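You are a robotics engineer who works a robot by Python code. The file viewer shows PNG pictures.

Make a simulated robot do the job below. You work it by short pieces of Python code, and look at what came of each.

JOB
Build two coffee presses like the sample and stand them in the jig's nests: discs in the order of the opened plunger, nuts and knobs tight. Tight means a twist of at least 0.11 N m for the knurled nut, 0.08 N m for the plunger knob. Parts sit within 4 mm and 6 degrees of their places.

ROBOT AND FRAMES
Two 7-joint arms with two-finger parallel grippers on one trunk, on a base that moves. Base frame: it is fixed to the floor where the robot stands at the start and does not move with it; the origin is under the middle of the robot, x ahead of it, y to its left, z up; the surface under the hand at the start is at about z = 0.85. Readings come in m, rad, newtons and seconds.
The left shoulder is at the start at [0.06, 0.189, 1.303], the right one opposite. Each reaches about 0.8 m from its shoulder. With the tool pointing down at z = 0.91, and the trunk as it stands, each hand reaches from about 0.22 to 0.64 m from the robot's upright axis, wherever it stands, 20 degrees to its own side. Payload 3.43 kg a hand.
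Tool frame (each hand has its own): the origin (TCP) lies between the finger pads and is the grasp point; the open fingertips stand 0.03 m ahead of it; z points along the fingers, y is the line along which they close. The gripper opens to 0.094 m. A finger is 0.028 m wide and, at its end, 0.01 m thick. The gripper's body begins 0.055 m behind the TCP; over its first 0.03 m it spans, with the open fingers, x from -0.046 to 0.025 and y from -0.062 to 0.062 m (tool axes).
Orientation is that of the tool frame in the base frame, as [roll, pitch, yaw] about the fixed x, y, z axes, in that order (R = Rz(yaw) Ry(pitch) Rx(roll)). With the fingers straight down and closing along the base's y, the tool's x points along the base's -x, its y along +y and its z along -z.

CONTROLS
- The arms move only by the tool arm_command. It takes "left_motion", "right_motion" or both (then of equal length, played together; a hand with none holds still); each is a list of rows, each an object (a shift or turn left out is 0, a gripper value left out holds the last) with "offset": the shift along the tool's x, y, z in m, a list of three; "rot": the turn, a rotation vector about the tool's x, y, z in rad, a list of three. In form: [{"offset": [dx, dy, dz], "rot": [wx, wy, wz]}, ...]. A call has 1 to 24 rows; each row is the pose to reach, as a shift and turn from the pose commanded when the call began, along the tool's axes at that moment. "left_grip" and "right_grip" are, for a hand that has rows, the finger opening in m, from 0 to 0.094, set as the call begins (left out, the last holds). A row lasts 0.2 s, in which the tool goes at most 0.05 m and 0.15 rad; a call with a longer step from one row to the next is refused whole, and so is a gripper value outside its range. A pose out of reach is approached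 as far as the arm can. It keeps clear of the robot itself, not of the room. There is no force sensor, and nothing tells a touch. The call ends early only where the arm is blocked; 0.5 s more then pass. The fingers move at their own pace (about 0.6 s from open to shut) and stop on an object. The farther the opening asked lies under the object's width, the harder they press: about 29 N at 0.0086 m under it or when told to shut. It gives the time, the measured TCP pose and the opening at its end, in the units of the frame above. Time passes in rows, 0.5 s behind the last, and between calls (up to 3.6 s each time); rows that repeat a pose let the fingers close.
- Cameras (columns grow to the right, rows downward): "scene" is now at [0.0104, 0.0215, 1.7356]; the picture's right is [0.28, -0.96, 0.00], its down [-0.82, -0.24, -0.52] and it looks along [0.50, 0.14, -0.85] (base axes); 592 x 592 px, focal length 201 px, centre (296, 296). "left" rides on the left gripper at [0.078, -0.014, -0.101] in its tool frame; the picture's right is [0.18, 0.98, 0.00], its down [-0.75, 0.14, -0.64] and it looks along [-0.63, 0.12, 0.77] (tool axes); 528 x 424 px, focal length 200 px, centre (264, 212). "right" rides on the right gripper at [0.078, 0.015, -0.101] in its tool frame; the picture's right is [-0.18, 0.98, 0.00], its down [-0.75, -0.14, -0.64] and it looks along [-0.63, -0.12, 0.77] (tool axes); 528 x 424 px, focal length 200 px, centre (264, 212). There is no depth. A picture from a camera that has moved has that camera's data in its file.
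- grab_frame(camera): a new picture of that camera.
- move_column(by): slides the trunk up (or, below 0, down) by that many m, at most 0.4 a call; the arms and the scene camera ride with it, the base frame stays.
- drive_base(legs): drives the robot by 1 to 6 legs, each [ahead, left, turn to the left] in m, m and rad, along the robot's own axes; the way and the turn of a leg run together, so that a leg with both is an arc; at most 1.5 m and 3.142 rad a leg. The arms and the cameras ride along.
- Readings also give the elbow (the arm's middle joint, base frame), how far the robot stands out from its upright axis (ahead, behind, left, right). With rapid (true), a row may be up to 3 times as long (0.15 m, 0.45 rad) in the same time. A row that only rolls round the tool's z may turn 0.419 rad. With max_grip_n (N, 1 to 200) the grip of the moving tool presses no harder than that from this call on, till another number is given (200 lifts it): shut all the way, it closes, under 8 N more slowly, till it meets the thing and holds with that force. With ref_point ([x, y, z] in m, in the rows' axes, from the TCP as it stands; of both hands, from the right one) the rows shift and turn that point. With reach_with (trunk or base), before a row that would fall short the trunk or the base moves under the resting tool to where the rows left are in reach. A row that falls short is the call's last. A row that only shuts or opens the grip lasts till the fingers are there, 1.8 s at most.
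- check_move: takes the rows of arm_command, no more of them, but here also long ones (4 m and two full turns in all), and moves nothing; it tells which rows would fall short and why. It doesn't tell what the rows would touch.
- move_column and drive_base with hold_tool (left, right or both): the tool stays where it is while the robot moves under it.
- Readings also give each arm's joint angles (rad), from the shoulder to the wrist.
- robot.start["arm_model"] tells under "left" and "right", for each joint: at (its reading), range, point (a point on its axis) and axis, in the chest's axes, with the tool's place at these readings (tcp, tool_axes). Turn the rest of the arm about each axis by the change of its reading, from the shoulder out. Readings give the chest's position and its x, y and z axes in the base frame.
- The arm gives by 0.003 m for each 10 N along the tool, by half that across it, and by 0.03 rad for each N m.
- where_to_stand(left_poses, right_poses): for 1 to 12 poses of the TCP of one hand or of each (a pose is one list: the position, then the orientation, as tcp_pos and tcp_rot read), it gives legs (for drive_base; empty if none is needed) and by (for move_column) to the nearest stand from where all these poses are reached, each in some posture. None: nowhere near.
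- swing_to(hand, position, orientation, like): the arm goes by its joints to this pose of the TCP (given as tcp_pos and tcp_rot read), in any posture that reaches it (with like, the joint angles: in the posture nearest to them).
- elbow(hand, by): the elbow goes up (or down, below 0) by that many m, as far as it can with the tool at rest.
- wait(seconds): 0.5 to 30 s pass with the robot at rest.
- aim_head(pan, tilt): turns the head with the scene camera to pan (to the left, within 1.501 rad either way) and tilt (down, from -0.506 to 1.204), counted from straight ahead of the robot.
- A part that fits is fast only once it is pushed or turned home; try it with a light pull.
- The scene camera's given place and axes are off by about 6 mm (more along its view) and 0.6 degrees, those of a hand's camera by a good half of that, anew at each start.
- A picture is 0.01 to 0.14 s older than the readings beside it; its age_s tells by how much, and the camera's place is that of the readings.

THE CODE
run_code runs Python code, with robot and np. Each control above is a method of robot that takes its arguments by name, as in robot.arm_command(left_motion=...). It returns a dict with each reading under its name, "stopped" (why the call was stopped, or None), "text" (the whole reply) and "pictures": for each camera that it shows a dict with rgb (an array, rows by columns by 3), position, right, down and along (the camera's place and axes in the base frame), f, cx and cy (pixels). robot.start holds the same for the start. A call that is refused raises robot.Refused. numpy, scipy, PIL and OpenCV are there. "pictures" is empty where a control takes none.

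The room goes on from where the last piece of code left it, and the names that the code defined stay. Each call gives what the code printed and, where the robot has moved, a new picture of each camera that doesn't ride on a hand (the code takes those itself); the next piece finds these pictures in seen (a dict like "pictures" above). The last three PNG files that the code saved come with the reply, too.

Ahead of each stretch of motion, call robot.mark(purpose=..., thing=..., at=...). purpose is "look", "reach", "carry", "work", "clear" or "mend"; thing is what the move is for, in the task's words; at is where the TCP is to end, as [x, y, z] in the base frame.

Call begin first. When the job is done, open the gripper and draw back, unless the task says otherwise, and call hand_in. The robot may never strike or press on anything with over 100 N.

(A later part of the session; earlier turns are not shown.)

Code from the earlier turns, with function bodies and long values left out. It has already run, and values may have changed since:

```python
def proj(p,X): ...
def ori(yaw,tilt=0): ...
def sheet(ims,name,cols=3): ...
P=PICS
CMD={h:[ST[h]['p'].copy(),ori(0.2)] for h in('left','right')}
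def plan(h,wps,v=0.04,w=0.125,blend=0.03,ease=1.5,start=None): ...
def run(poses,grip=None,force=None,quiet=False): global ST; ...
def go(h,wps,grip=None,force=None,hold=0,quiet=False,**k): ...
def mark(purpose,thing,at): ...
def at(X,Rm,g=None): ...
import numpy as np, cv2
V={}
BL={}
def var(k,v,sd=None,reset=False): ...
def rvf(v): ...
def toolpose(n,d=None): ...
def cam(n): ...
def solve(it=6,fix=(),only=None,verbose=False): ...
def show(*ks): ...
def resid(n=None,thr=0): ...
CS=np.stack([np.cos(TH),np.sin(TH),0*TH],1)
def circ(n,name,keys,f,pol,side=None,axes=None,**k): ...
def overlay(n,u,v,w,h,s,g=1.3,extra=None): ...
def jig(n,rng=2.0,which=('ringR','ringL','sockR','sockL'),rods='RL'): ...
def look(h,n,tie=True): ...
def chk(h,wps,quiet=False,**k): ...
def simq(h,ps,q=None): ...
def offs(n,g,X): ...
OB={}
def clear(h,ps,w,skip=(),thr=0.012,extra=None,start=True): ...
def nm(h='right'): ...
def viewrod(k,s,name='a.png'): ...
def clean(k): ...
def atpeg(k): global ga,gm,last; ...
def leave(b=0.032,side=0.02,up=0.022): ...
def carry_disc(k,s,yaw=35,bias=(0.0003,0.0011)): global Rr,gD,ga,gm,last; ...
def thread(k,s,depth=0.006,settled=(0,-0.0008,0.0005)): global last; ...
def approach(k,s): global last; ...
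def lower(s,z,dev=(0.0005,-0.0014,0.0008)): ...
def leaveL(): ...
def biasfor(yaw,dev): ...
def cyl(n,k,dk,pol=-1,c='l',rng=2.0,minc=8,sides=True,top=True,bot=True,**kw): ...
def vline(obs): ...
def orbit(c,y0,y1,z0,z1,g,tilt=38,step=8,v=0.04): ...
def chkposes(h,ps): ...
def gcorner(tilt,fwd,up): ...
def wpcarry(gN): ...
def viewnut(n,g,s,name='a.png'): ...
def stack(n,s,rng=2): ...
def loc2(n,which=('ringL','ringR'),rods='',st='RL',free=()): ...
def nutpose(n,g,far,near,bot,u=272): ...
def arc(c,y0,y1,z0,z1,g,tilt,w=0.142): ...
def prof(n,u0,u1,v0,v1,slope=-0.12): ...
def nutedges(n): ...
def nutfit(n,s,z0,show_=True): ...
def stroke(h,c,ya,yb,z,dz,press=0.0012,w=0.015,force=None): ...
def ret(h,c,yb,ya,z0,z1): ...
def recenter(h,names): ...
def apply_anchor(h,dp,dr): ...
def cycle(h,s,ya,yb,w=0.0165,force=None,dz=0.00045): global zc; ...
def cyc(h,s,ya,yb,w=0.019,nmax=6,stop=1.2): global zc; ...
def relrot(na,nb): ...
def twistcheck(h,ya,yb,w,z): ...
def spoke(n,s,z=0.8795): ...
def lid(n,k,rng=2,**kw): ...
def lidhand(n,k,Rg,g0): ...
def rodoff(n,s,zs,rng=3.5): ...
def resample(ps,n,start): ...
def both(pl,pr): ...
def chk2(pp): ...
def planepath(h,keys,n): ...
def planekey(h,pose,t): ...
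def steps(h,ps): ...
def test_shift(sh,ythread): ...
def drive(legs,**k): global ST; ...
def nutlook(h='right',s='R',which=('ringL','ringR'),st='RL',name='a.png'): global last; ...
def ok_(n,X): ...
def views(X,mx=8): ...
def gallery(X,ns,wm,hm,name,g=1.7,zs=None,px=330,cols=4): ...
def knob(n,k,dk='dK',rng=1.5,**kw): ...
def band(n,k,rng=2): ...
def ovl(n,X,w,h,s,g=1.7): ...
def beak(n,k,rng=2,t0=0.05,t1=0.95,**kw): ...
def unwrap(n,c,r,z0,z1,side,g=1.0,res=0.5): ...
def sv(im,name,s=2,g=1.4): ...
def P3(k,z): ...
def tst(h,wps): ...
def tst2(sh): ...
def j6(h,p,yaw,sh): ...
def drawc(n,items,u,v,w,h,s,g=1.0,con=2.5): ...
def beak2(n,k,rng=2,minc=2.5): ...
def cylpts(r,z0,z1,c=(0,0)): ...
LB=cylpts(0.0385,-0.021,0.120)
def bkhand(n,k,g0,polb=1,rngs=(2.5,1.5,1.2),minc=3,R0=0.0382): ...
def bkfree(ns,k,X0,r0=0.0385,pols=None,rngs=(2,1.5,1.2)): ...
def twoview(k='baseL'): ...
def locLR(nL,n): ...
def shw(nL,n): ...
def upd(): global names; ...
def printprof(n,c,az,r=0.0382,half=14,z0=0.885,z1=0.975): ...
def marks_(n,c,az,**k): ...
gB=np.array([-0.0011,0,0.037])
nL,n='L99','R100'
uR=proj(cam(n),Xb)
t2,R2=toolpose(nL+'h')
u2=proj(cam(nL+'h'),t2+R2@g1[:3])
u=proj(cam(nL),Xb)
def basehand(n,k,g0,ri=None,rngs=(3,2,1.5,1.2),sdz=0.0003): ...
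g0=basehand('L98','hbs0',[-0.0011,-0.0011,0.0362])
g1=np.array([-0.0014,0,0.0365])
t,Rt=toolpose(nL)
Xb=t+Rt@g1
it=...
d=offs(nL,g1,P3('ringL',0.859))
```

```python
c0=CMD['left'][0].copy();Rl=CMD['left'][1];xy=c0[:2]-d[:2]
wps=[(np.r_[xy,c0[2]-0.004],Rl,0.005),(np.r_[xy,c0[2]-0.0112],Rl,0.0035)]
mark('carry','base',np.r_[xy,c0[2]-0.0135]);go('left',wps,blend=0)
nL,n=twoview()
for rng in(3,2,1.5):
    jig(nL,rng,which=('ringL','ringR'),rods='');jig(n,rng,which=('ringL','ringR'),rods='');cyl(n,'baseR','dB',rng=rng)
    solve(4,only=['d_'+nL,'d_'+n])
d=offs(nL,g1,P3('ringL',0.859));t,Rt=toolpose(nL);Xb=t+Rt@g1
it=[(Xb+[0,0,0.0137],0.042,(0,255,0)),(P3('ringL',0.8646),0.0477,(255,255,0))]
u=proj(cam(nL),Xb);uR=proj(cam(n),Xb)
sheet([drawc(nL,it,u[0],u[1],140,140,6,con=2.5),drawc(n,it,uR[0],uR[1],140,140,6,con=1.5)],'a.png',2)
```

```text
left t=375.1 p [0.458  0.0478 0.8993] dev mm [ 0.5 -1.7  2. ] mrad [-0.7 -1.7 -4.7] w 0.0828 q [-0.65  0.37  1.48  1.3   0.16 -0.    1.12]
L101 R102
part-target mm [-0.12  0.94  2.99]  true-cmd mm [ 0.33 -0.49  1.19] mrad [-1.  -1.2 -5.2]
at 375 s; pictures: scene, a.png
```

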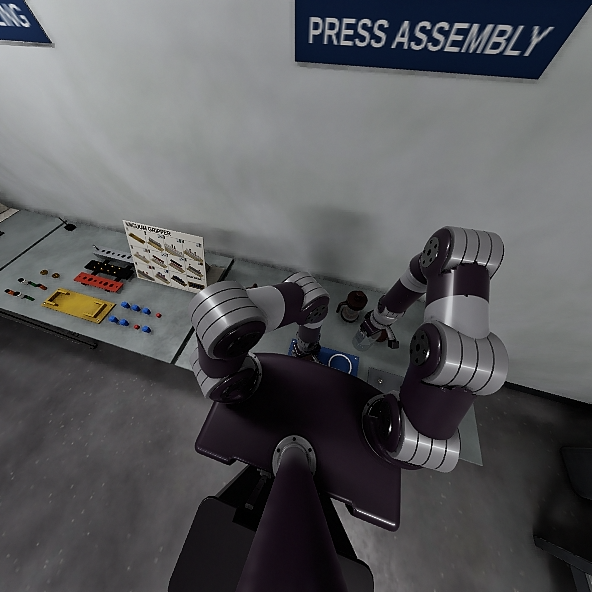

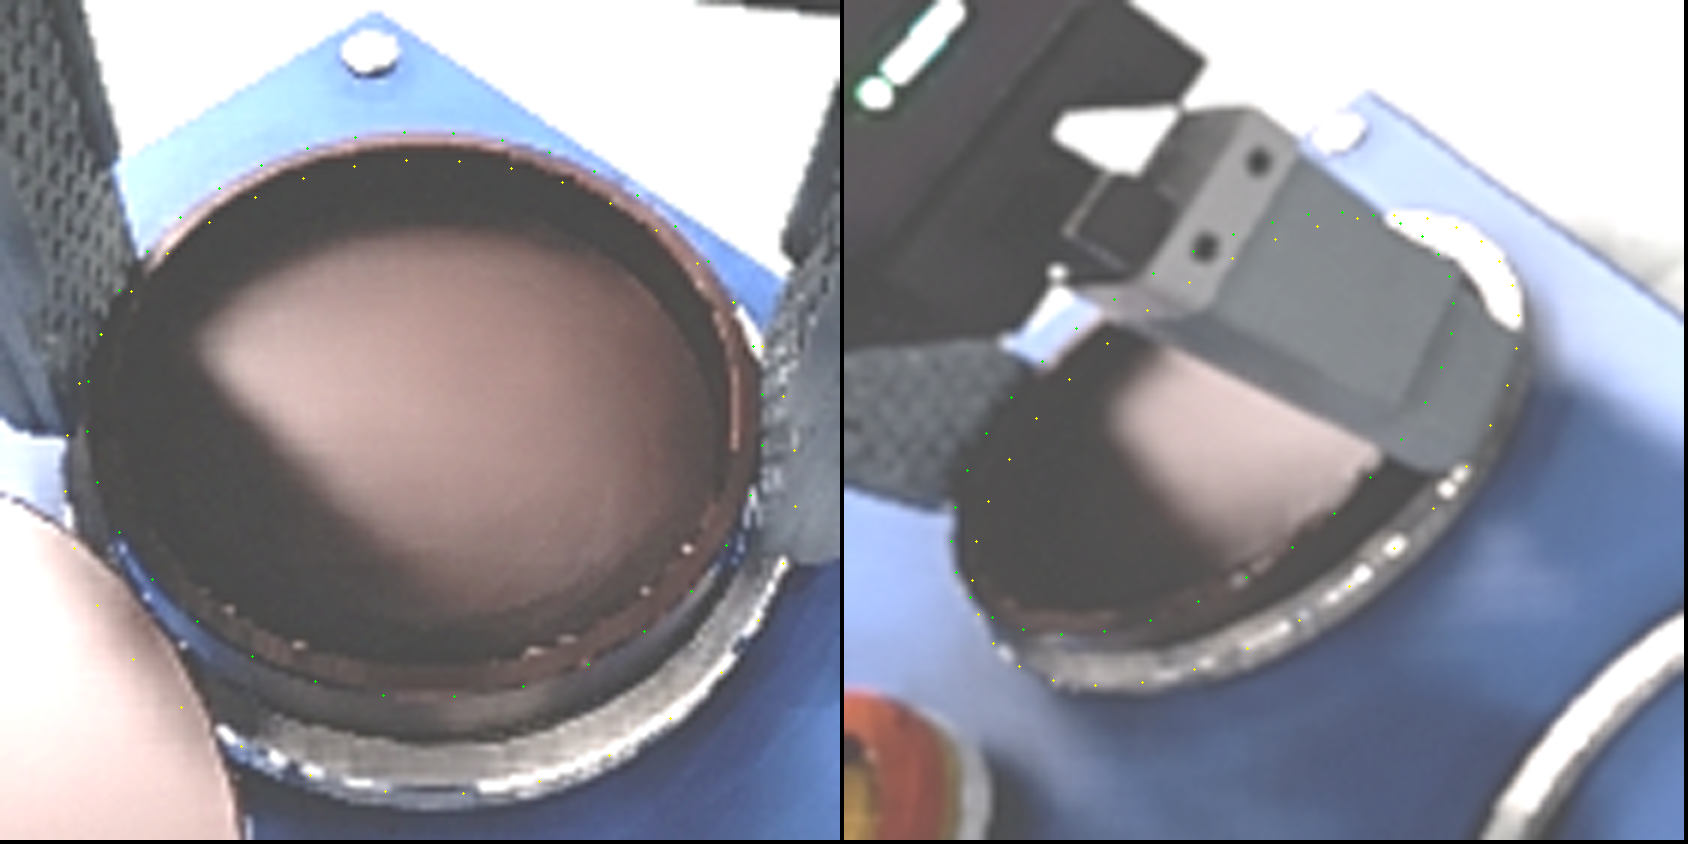

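```python
c0=CMD['left'][0].copy()
mark('carry','base',c0+[0,-0.0005,-0.0033]);go('left',[(c0+[0,-0.0005,-0.0033],Rl,0.003)],blend=0)
nL=nm('left');look('left',nL)
for rng in(3,2,1.5): jig(nL,rng,which=('ringL','ringR'),rods='');solve(4,only=['d_'+nL])
d=offs(nL,g1,P3('ringL',0.859))
c0=CMD['left'][0].copy();OB['baseLn']=(V['ringL'][0],V['ringL'][1],0.0415,0.873)
wl=[(c0+[0,0,0.022],Rl,0.015),([0.515,0.11,0.995],ori(15)),(P3('band1',1.005),ori(-45))]
pl=[tuple(CMD['left'])]+plan('left',wl,v=0.04,blend=0.03)
clear('left',pl[2:],0.094,thr=0.03,start=False)
gbk=np.array([-0.0018,-0.0008,0.1197]);pe=at(P3('ringL',0.883),ori(60),gbk)
wr=[([0.52,-0.04,1.008],ori(52)),(pe[0],pe[1],0.025)]
pr=[tuple(CMD['right'])]*7+plan('right',wr,v=0.035,blend=0.04)
n_=max(len(pl),len(pr));pp={'left':pl+[pl[-1]]*(n_-len(pl)),'right':pr+[pr[-1]]*(n_-len(pr))}
clear('right',pr,0.076,thr=0.03,extra=LB)
print('hand distance',np.round([np.linalg.norm((a[0]-b[0])[:2]) for a,b in zip(pp['left'],pp['right'])],3));ok=chk2(pp)
print(np.round(np.array(simq('left',pl))[:,4:7],2).T);print(np.round(np.array(simq('right',pr))[:,4:7],2).T)
```

```text
left t=375.9 p [0.4582 0.0473 0.8964] dev mm [ 0.7 -1.7  2.4] mrad [-0.7 -1.7 -4.7] w 0.0828 q [-0.65  0.39  1.47  1.29  0.16 -0.01  1.12]
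part-target mm [-0.07  0.79  0.69]  true-cmd mm [ 0.38 -0.14  2.19] mrad [ 0.1  0.4 -4.9]
clear: {'finger-ringL': (np.float64(28.9), 0), 'finger-baseLn': (np.float64(21.0), 0), 'cam-rodL': (np.float64(17.3), 0), 'finger-band1': (np.float64(17.6), 6)}
clear: {'load-ringR': (np.float64(21.5), 9), 'load-floor': (np.float64(23.7), 16), 'load-ringL': (np.float64(17.7), 16), 'load-baseLn': (np.float64(9.7), 16), 'load-lidL': (np.float64(9.6), 16), 'load-stackL': (np.float64(16.7), 16)}
hand distance [0.244 0.244 0.245 0.253 0.266 0.282 0.295 0.298 0.283 0.27  0.26  0.257 0.262 0.272 0.27  0.262 0.26 ]
17 every row is in reach
[[ 0.15  0.15  0.14  0.03  0.01  0.01  0.    0.    0.    0.    0.    0.    0.    0.    0.  ]
 [ 0.01  0.01  0.01  0.04  0.1   0.17  0.2   0.23  0.25  0.28  0.32  0.35  0.39  0.42  0.44]
 [ 1.12  1.12  1.12  1.03  0.81  0.57  0.38  0.19 -0.   -0.19 -0.37 -0.54 -0.71 -0.88 -0.94]]
[[-0.01 -0.01 -0.01 -0.01 -0.01 -0.01 -0.01 -0.01 -0.01 -0.01 -0.    0.    0.01  0.02  0.02  0.01  0.01]
 [ 0.07  0.07  0.07  0.07  0.07  0.07  0.07  0.06  0.04  0.02  0.02  0.02  0.02  0.02  0.02  0.04  0.04]
 [-0.65 -0.65 -0.65 -0.65 -0.65 -0.65 -0.65 -0.63 -0.57 -0.5  -0.43 -0.37 -0.33 -0.29 -0.24 -0.19 -0.17]]
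at 376 s; pictures: scene
```

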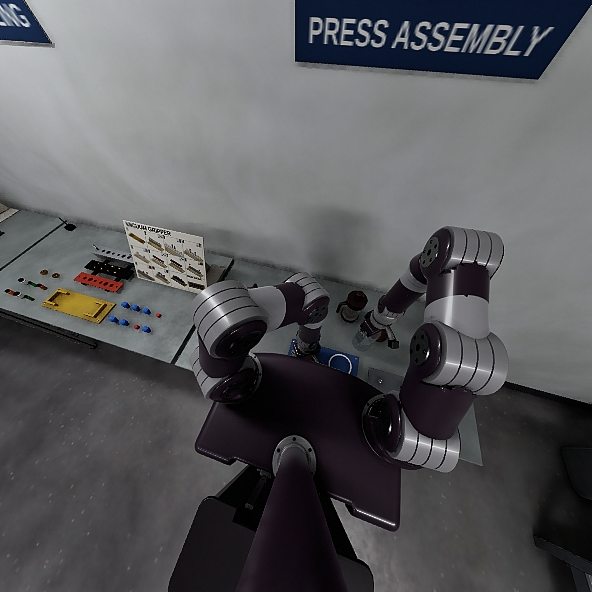

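```python
mark('carry','beaker',pe[0]);run(pp,{'left':0.094})
nL,n=twoview();sv(P[n]['rgb'],'c.png');sv(P[nL]['rgb'],'b.png')
```

```text
left t=380.7 p [0.6278 0.2439 1.0054] dev mm [ 0.6 -1.3  0.4] mrad [-4.7 -3.8  0.8] w 0.0938 q [ 0.14  0.47  0.83  1.49  0.01  0.35 -0.94]
right t=380.7 p [0.4569 0.0458 1.0029] dev mm [-0.6 -1.9  0.2] mrad [-1.8  2.9 -1.6] w 0.0773 q [-0.89  0.63  0.44  2.02  0.    0.05 -0.16]
L104 R105
at 381 s; pictures: scene, c.png, b.png
```

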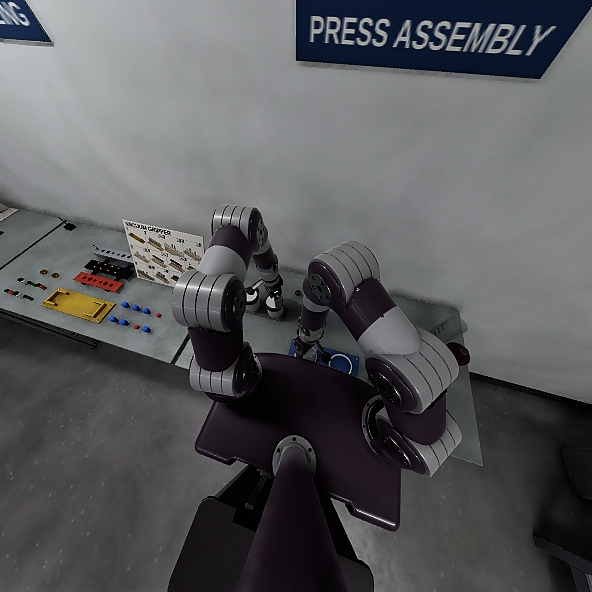

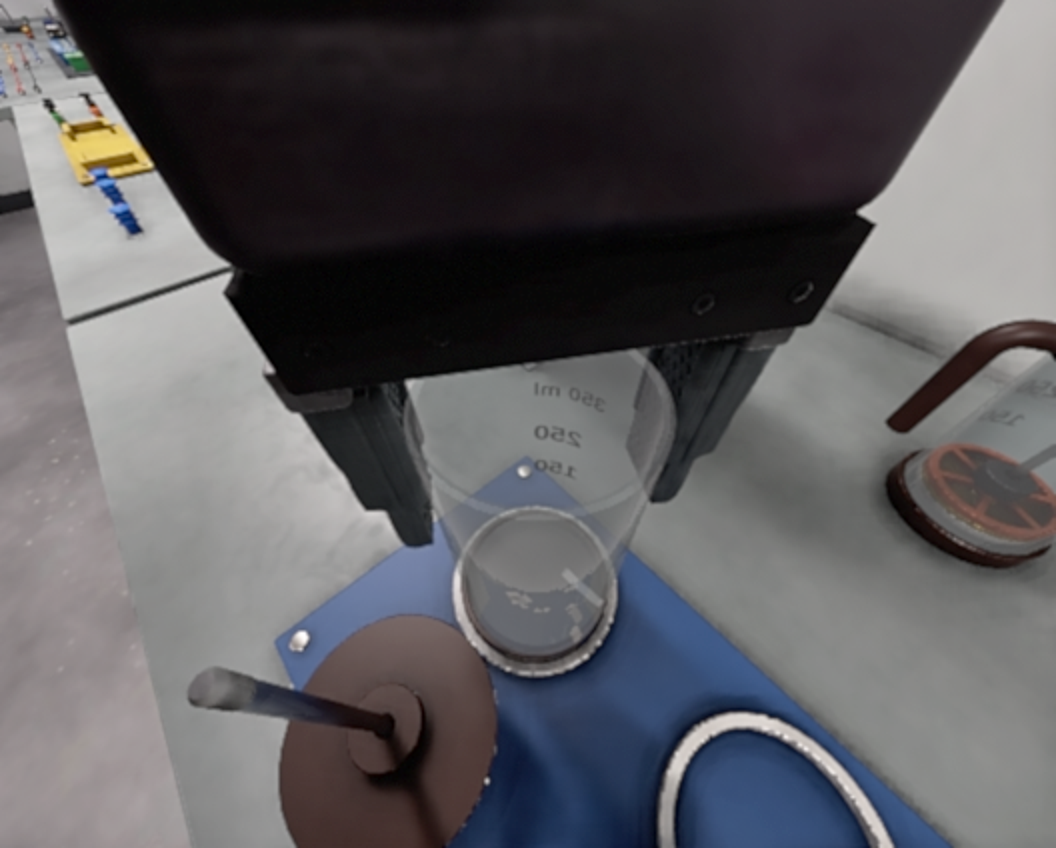

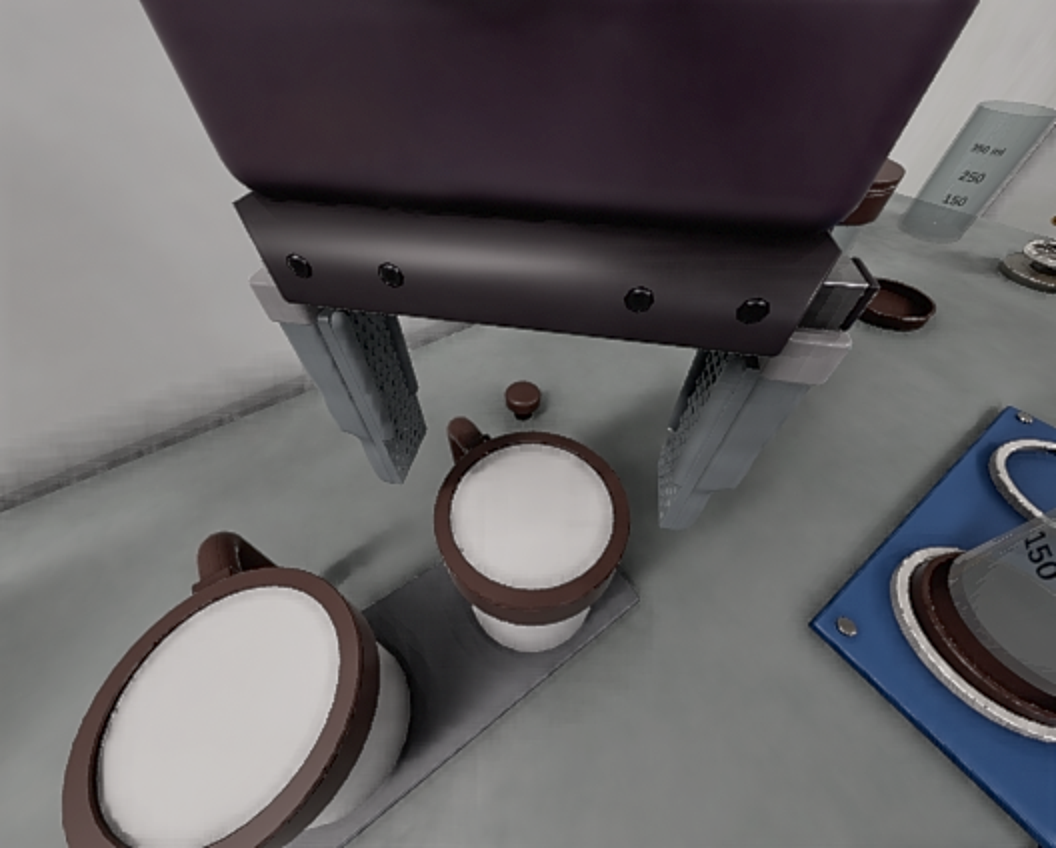

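```python
def locN(nL,n,rodsR='L',bands=('band1','band2')):
    for rng in(3,2,1.5):
        jig(n,rng,which=('ringL','ringR'),rods=rodsR)
        for b in bands: band(nL,b,rng)
        jig(nL,rng,which=('ringL','ringR'),rods='');knob(nL,'knobL',rng=min(rng,2))
        solve(4,only=['d_'+n,'d_'+nL])
locN(nL,n);resid(n)
gb=bkhand(n,'hb1c',[-0.001,-0.001,0.1197],polb=1,R0=0.0378)
d=offs(n,gb[:3],P3('ringL',0.873));t,Rt=toolpose(n);Xb=t+Rt@gb[:3]
X=bkfree([n,nL],'fb1c',Xb,r0=0.0378);print((X[:3]-P3('ringL',0.873))*1e3)
it=[(X[:3],X[3],(255,0,0)),(P3('ringL',0.8727),0.0415,(0,255,0)),(P3('ringL',0.8646),0.0477,(255,255,0))]
u=proj(cam(n),P3('ringL',0.873));uL=proj(cam(nL),P3('ringL',0.873))
sheet([drawc(n,it,u[0],u[1],100,100,7,con=1.6),ovl(n,P3('ringL',0.873),100,100,7),drawc(nL,it,uL[0]-25,uL[1],100,110,7,con=1.6),overlay(nL,uL[0]-25,uL[1],100,110,7,1.7)],'a.png',2)
```

```text
('R105', 'cmd', 'c') 6 rms 0.77 [ 0.4 -0.7 -0.1 -0.5  0.8 -1.4]
('R105', 'ringLo', 'e') 50 rms 1.04 
('R105', 'ringLi', 'e') 31 rms 2.37 
('R105', 'ringRo', 'e') 34 rms 0.90 
('R105', 'ringRi', 'e') 34 rms 1.00 
('R105', 'rodL1', 'e') 24 rms 0.43 
('R105', 'rodL-1', 'e') 33 rms 0.91 
hb1c [  0.5  -1.2 119.9  -4.2   0.1] +- [0.1 0.2 0.5 9.9 5. ]
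part-target mm [-0.75 -3.89 10.09]  true-cmd mm [ 0.01 -1.68  0.3 ] mrad [-2.5  1.9 -3.1]
fb1c [457.6  44.7 882.   37.1] +- [0.1 0.2 0.4 0.2]
[-1.5296 -4.1923  8.9898]
at 381 s; pictures: a.png
```

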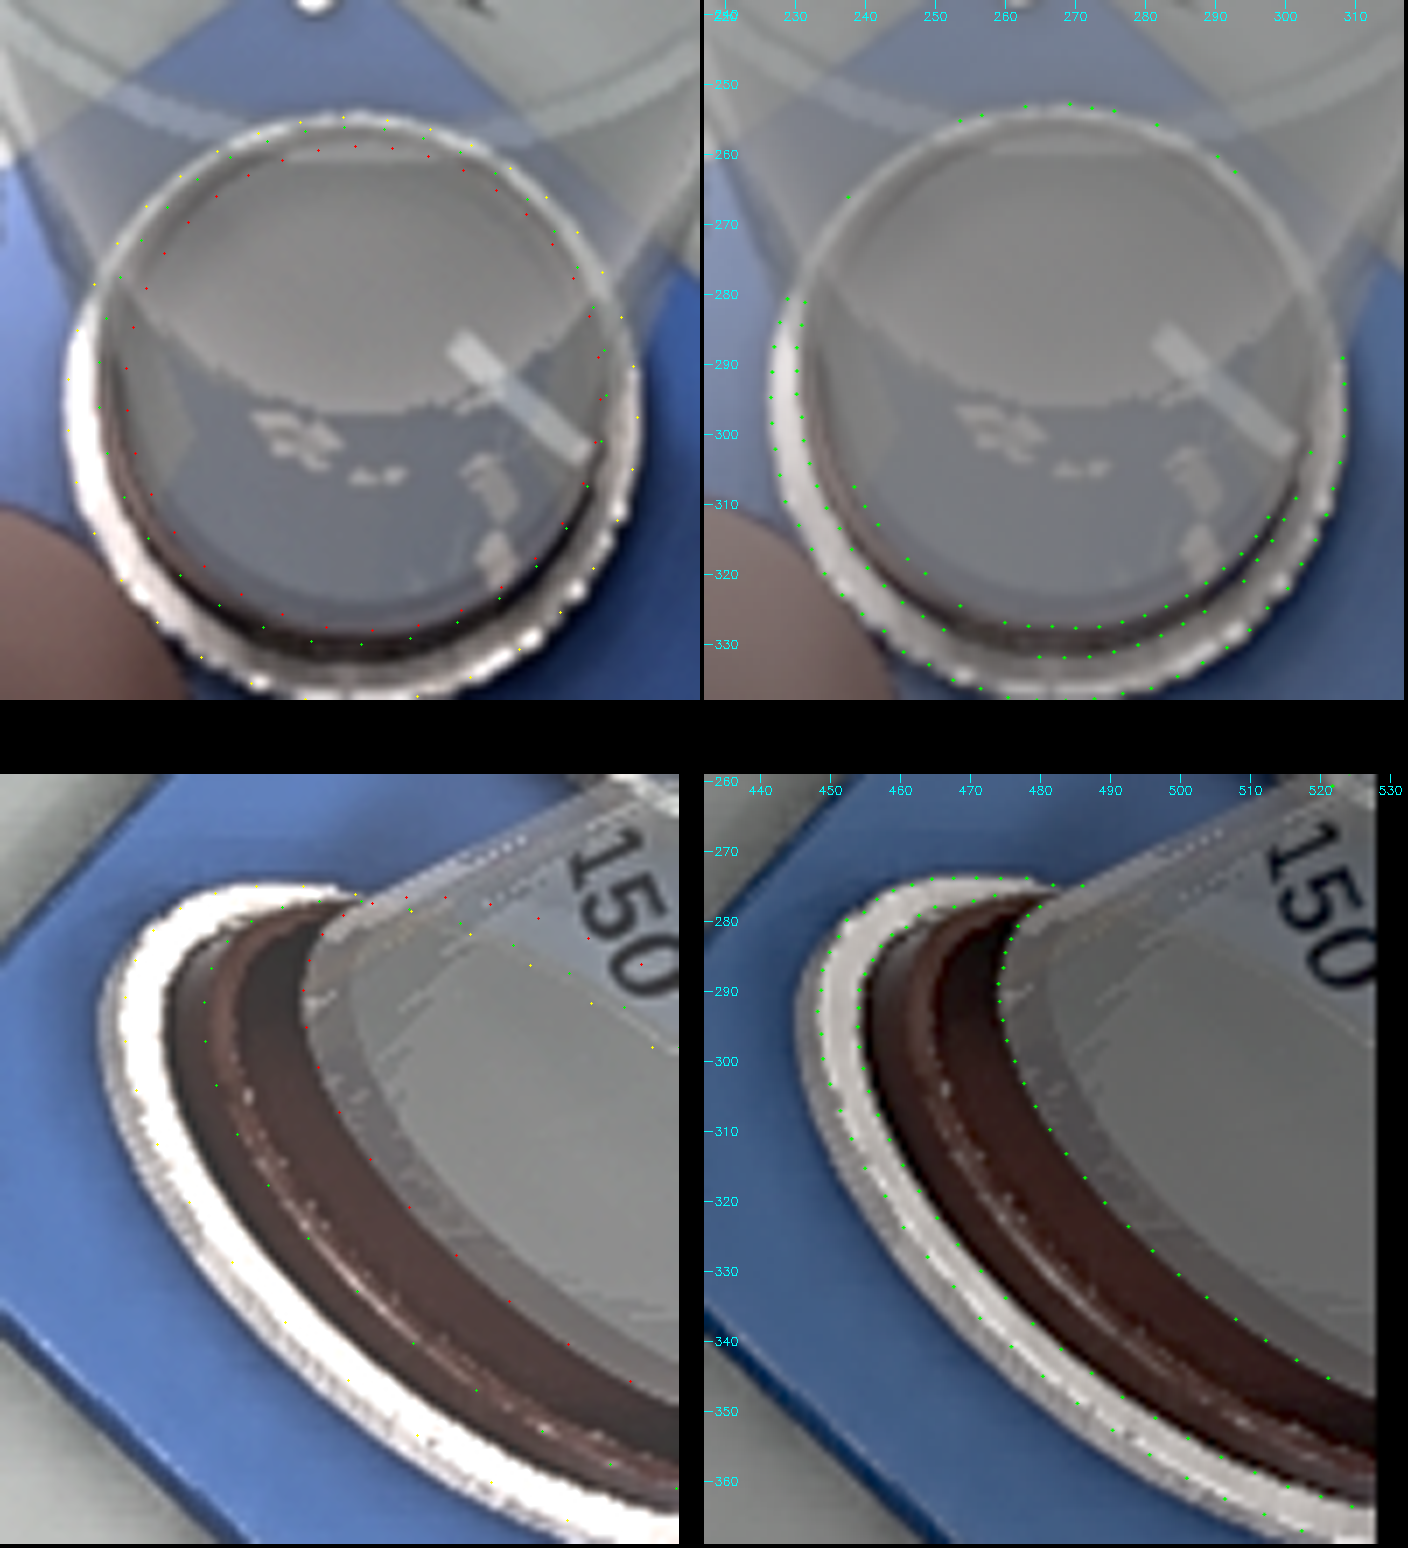

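```python
def rimhand(n,k,g0,ro=0.0380,ri=0.0355,free=False,rngs=(2,1.5,1.2)):
    clean(k);var(k,np.r_[g0,ro,ri],[0.002,0.001,0.0002]+[0.001 if free else 0.00003]*2,reset=True);n2=n+'h';P[n2]=dict(P[n]);var('d_'+n2,np.zeros(6),1e-7);t,Rt=toolpose(n2)
    A=Rt@ori(0).T
    for rng in rngs:
        circ(n2,'ro',[k],lambda g:(t+Rt@g[:3],g[3],A),1,rng=rng,minc=3,mask=False,sel=CS[:,0]<-0.45)
        circ(n2,'ri',[k],lambda g:(t+Rt@g[:3],g[4],A),-1,rng=rng,minc=3,mask=False,sel=CS[:,0]<-0.45)
        solve(4,only=[k])
    show(k);return V[k].copy()
r0_=rimhand('R86','rm0',[-0.0013,-0.0009,-0.0207],free=True)
for n_ in('R87','R89','R95','R105'): rimhand(n_,'rm'+n_,[-0.0013,0,-0.0207],r0_[3],r0_[4])
for n_,pol in(('R86',-1),('R87',-1),('R89',1),('R97',-1)): bkhand(n_,'hb'+n_,[-0.001,-0.001,0.1197],polb=pol,R0=0.0378)
sheet([overlay(k+'h',268,265,150,150,4,1.4) for k in('R86','R89','R105')],'a.png',3)
```

```text
rm0 [ -1.   -0.7 -20.7  37.8  36.4] +- [0.3 0.1 0.2 0.2 0.2]
rmR87 [ -1.1   0.5 -20.6  37.8  36.4] +- [0.1 0.1 0.2 0.  0. ]
rmR89 [ -1.    0.6 -20.5  37.8  36.3] +- [0.1 0.1 0.2 0.  0. ]
rmR95 [ -1.1   0.4 -20.6  37.8  36.3] +- [0.1 0.1 0.2 0.  0. ]
rmR105 [ -1.2   0.3 -20.6  37.8  36.4] +- [0.1 0.1 0.2 0.  0. ]
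hbR86 [ -1.1  -0.4 119.6   1.4  -0.2] +- [0.1 0.2 0.5 9.9 5. ]
hbR87 [ -0.8  -0.6 119.6   0.9  -0.3] +- [0.1 0.2 0.5 9.9 5. ]
hbR89 [ -1.6  -1.  119.8  -2.1   0.3] +- [0.1 0.2 0.5 9.9 5. ]
hbR97 [  1.6  -0.3 119.6   1.6  -0.1] +- [0.1 0.2 0.5 9.9 5. ]
at 381 s; pictures: a.png
```

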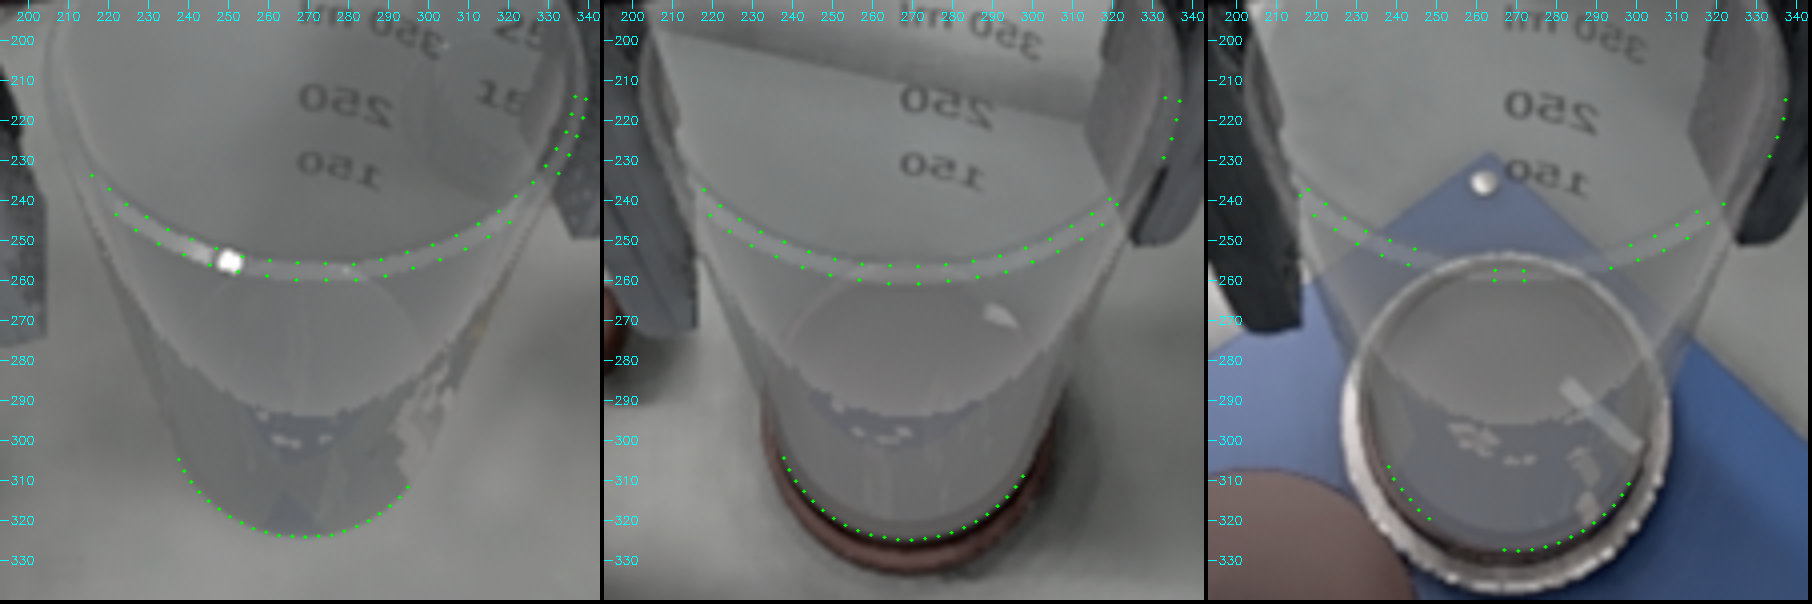

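```python
def upright(h,n,gtop,gbot,Xbot):
    """command pose that makes the held axis vertical with gbot at Xbot (uses true-cmd offset of picture n)"""
    t,Rt=toolpose(n);c=P[n]['cmd'][h];a=Rt@(np.array(gtop)-gbot);a/=np.linalg.norm(a);w=np.cross(a,[0,0,1.]);Rn=rvf(w)
    Rtrue=Rn@Rt;ptrue=Xbot-Rtrue@gbot
    print('lean mrad',np.round(w*1e3,1));return (ptrue-(t-c[0]),Rn@c[1])
gtop=np.array([-0.0012,0.0003,-0.0206]);t,Rt=toolpose(n);gbot=0.5*(Rt.T@(X[:3]-t)+gb[:3]);gbot[2]=0.1197;print(gbot)
pe=upright('right',n,gtop,gbot,P3('ringL',0.877)+[0,0.0002,0]);print(pe[0]-CMD['right'][0])
wps=[(pe[0],pe[1],0.003)];ps=plan('right',wps,blend=0);print(np.round(np.array(simq('right',ps))[:,4:7],2).T)
if chk('right',wps,blend=0):
    mark('carry','beaker',pe[0]-[0,0,0.014]);go('right',wps,blend=0)
    nL,n=twoview();locN(nL,n)
    d=offs(n,gbot,P3('ringL',0.873));t,Rt=toolpose(n);Xb=t+Rt@gbot
    X=bkfree([n,nL],'fb1d',Xb,r0=0.0378);print((X[:3]-P3('ringL',0.873))*1e3)
    it=[(X[:3],X[3],(255,0,0)),(P3('ringL',0.8727),0.0415,(0,255,0)),(P3('ringL',0.8646),0.0477,(255,255,0))]
    u=proj(cam(n),P3('ringL',0.873));uL=proj(cam(nL),P3('ringL',0.873))
    sheet([drawc(n,it,u[0],u[1],100,100,7,con=1.6),drawc(nL,it,uL[0]-25,uL[1],100,110,7,con=1.6)],'a.png',2)
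```

```text
[ 0.0008 -0.001   0.1197]
lean mrad [19.5 -1.3  0. ]
[ 0.001   0.0019 -0.0063]
[[ 0.03  0.12  0.2   0.22]
 [ 0.05  0.05  0.05  0.05]
 [-0.18 -0.28 -0.36 -0.38]]
4 rows: every row is in reach
right t=381.8 p [0.4578 0.0479 0.9967] dev mm [-0.7 -1.8  0.3] mrad [-4.5  1.3 -2.5] w 0.0773 q [-0.89  0.6   0.53  1.96  0.17  0.04 -0.33]
L106 R107
part-target mm [0.27 1.09 4.08]  true-cmd mm [ 0.28 -0.79  0.37] mrad [-5.3  1.7 -2.5]
fb1d [458.9  49.9 876.7  37.4] +- [0.1 0.2 0.4 0.2]
[-0.2035  1.0682  3.656 ]
at 382 s; pictures: scene, a.png
```

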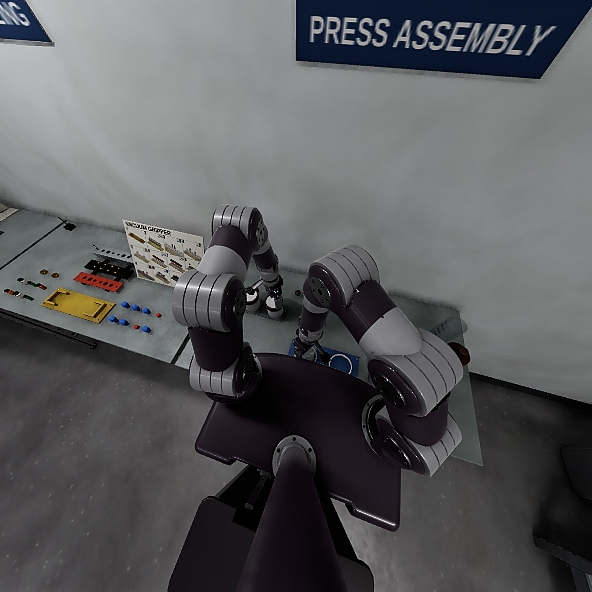

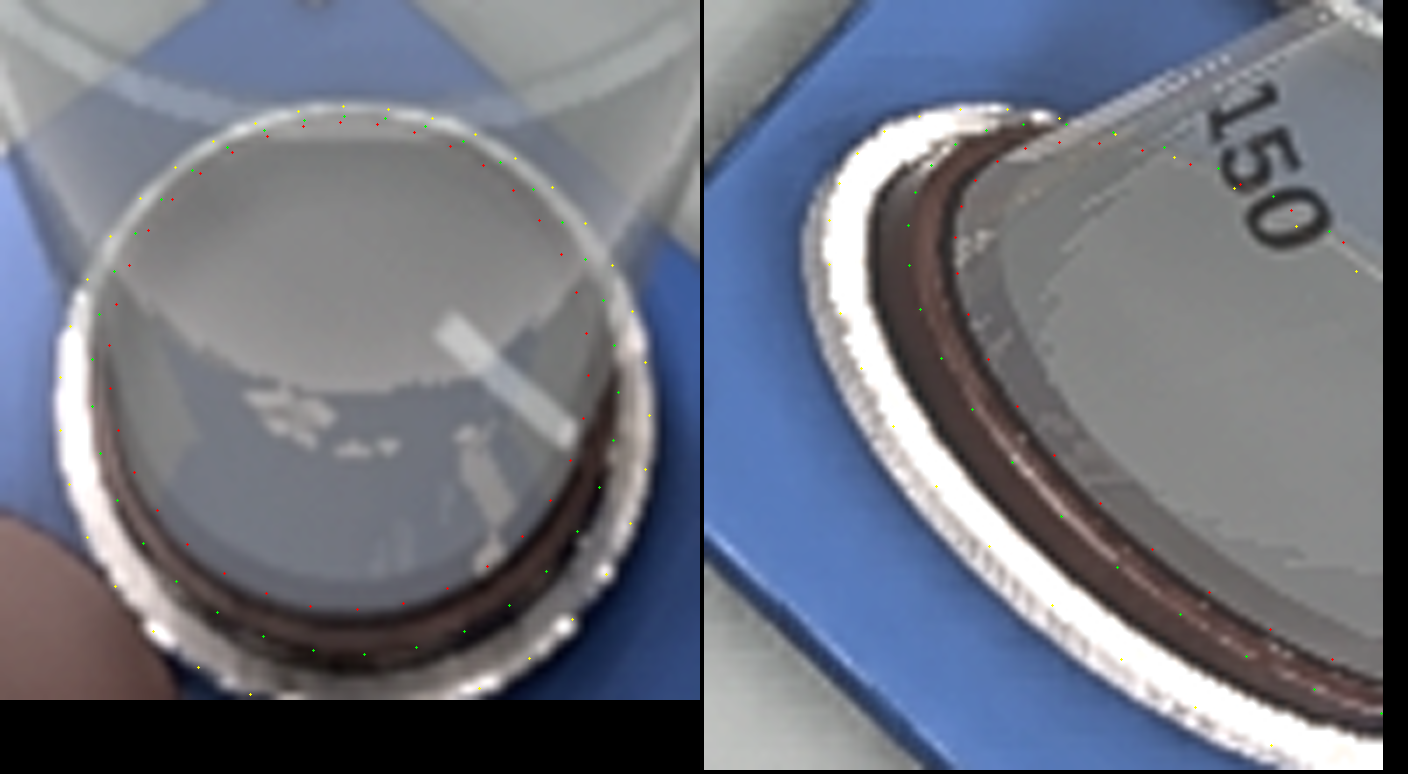

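```python
c0=CMD['right'][0].copy();Rr=CMD['right'][1]
wps=[(c0+[0,-0.0012,-0.002],Rr,0.002),(c0+[0,-0.0012,-0.011],Rr,0.004)]
go('right',wps,blend=0)
nL,n=twoview();locN(nL,n);d=offs(n,gbot,P3('ringL',0.859))
it=[(P3('ringL',0.8727),0.0415,(0,255,0)),(P3('ringL',0.8646),0.0477,(255,255,0))]
def shwN(nL,n,k='ringL'):
    u=proj(cam(n),P3(k,0.873));uL=proj(cam(nL),P3(k,0.873))
    sheet([drawc(n,it,u[0],u[1],110,110,7,con=1.6),drawc(nL,it,uL[0]-25,uL[1],100,110,7,con=1.6)],'a.png',2)
shwN(nL,n)
```

```text
right t=383.1 p [0.4574 0.0482 0.9857] dev mm [-1.1 -0.2  0.3] mrad [-4.5  1.3 -2.5] w 0.0773 q [-0.88  0.58  0.62  1.89  0.22  0.04 -0.39]
L108 R109
part-target mm [ 0.26 -0.3   7.01]  true-cmd mm [ 0.27 -0.98  0.3 ] mrad [-5.5  1.2 -1.8]
at 383 s; pictures: scene, a.png
```

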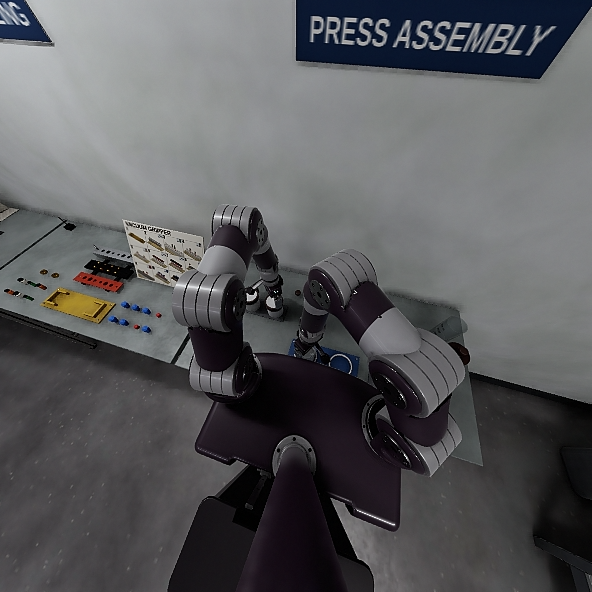

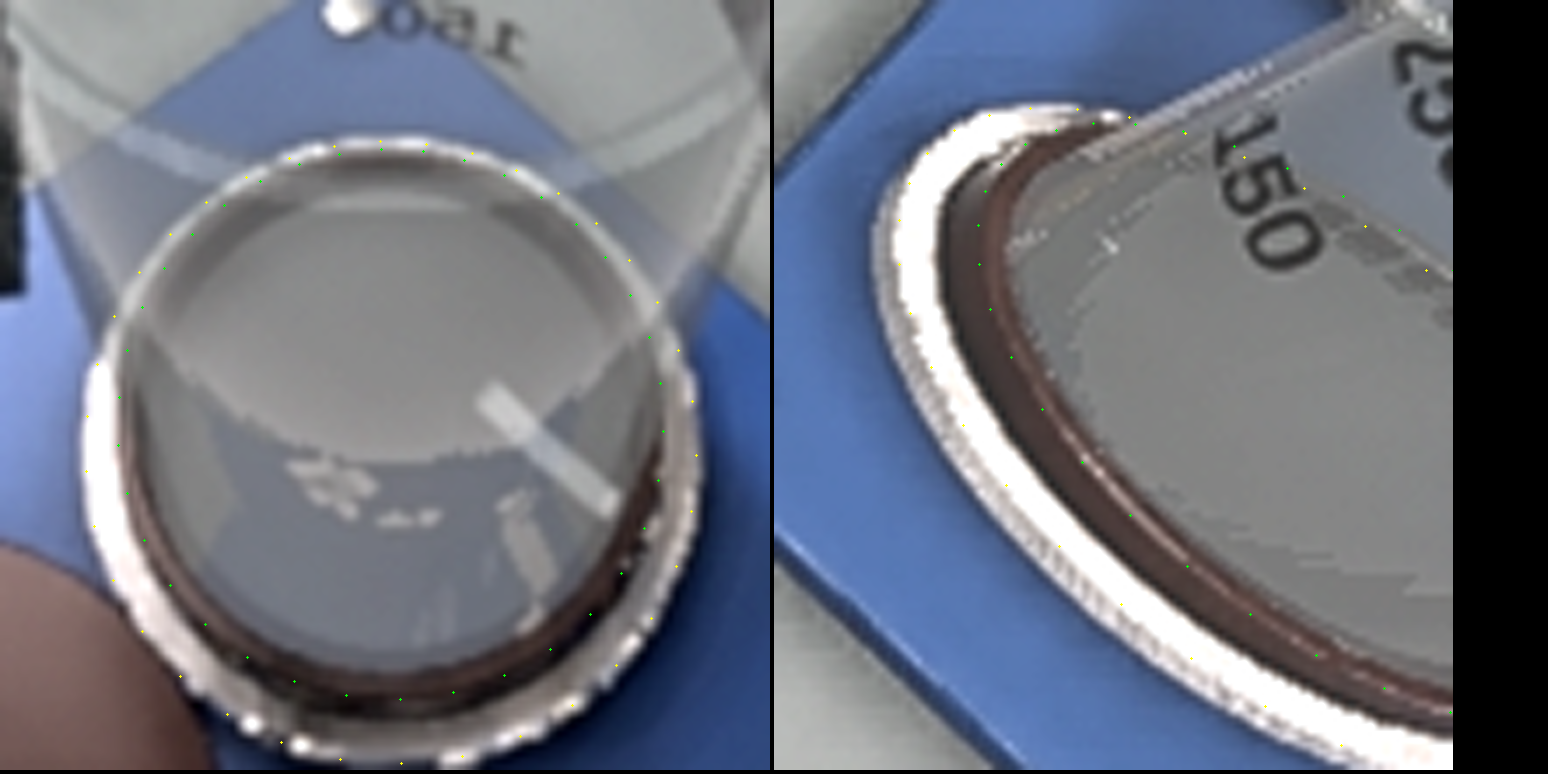

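```python
c0=CMD['right'][0].copy()
mark('work','beaker',c0-[0,0,0.0035]);go('right',[(c0-[0,0,0.014],Rr,0.004)],blend=0)
nL,n=twoview();locN(nL,n);d=offs(n,gbot,P3('ringL',0.859));shwN(nL,n)
rimhand(n,'rm'+n,[-0.0013,0,-0.0207],r0_[3],r0_[4])
```

```text
right t=384.4 p [0.4588 0.0487 0.9807] dev mm [0.3 0.2 9.3] mrad [ 7.3 -4.3 -2.5] w 0.0769 q [-0.88  0.54  0.72  1.81  0.27  0.04 -0.44]
L110 R111
part-target mm [0.71 2.19 2.09]  true-cmd mm [0.72 1.51 9.38] mrad [ 5.1 -3.7 -2.3]
rmR111 [ -0.9   0.1 -20.8  37.8  36.4] +- [0.1 0.1 0.2 0.  0. ]
at 384 s; pictures: scene, a.png
```

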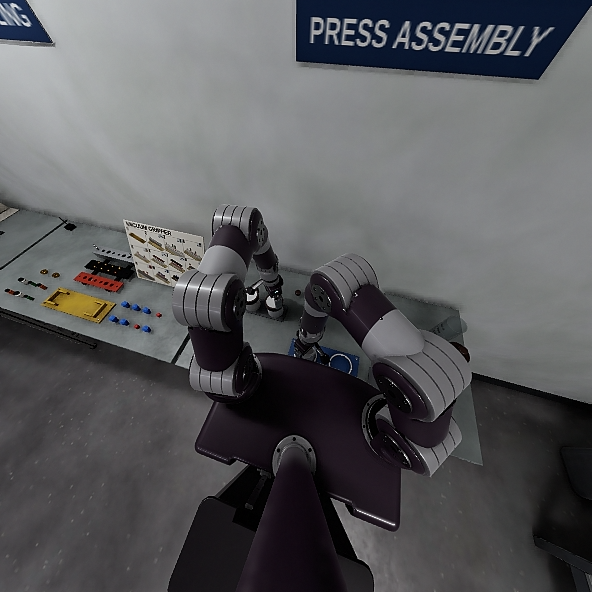

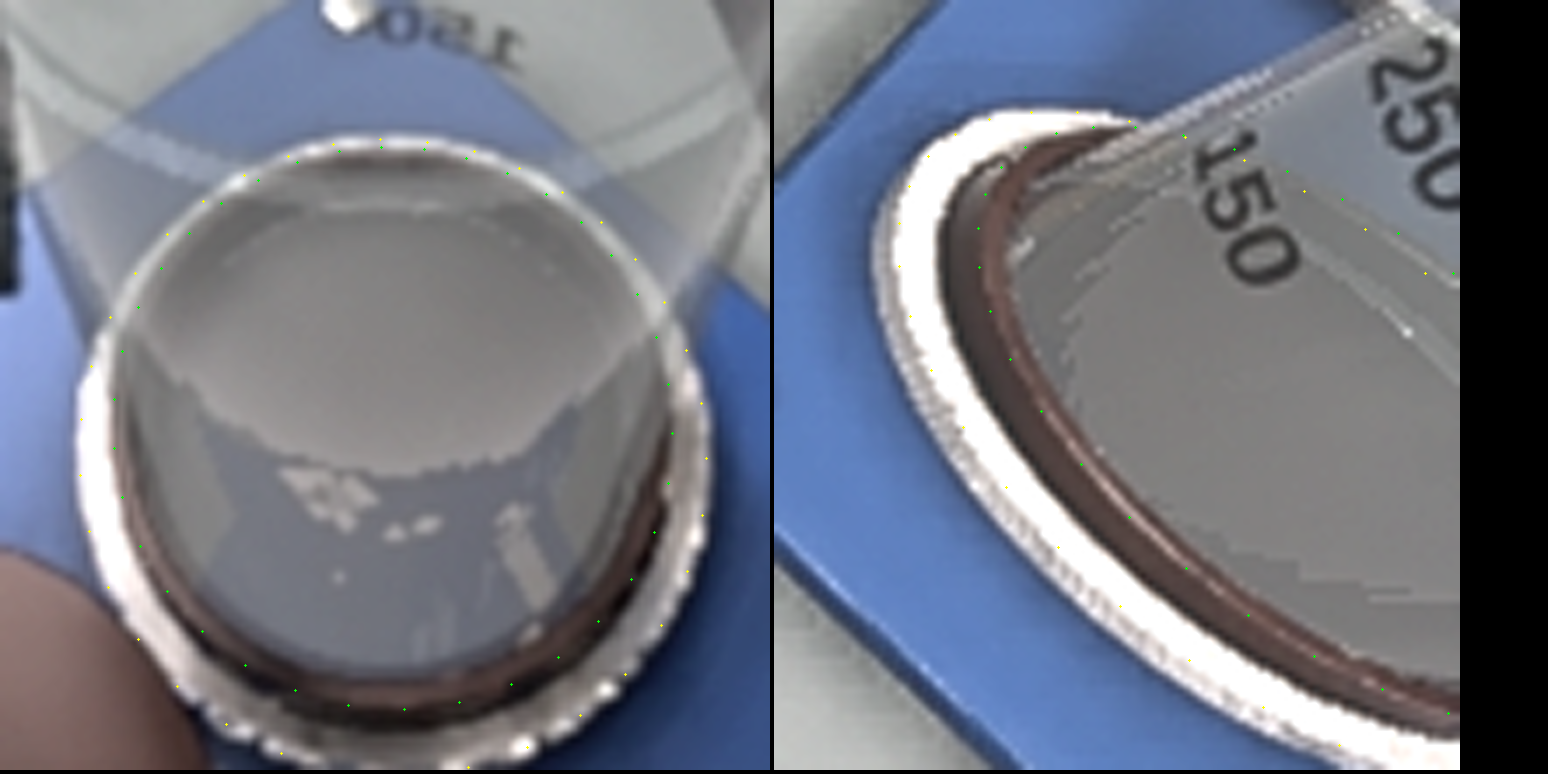

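```python
c1=CMD['right'][0].copy()
mark('work','beaker',c1+[0,0,0.0135]);go('right',[(c1+[0,0,0.0135],Rr,0.006)],blend=0)
nL,n=twoview();locN(nL,n);d=offs(n,gbot,P3('ringL',0.859));shwN(nL,n)
```

```text
right t=385.5 p [0.4588 0.0479 0.986 ] dev mm [ 0.3 -0.5  1.1] mrad [ 0.9 -5.3 -1.6] w 0.0768 q [-0.88  0.55  0.66  1.87  0.24  0.04 -0.4 ]
L112 R113
part-target mm [1.24 0.57 6.56]  true-cmd mm [ 1.25 -0.11  0.35] mrad [ 0.7 -5.  -1.8]
at 386 s; pictures: scene, a.png
```

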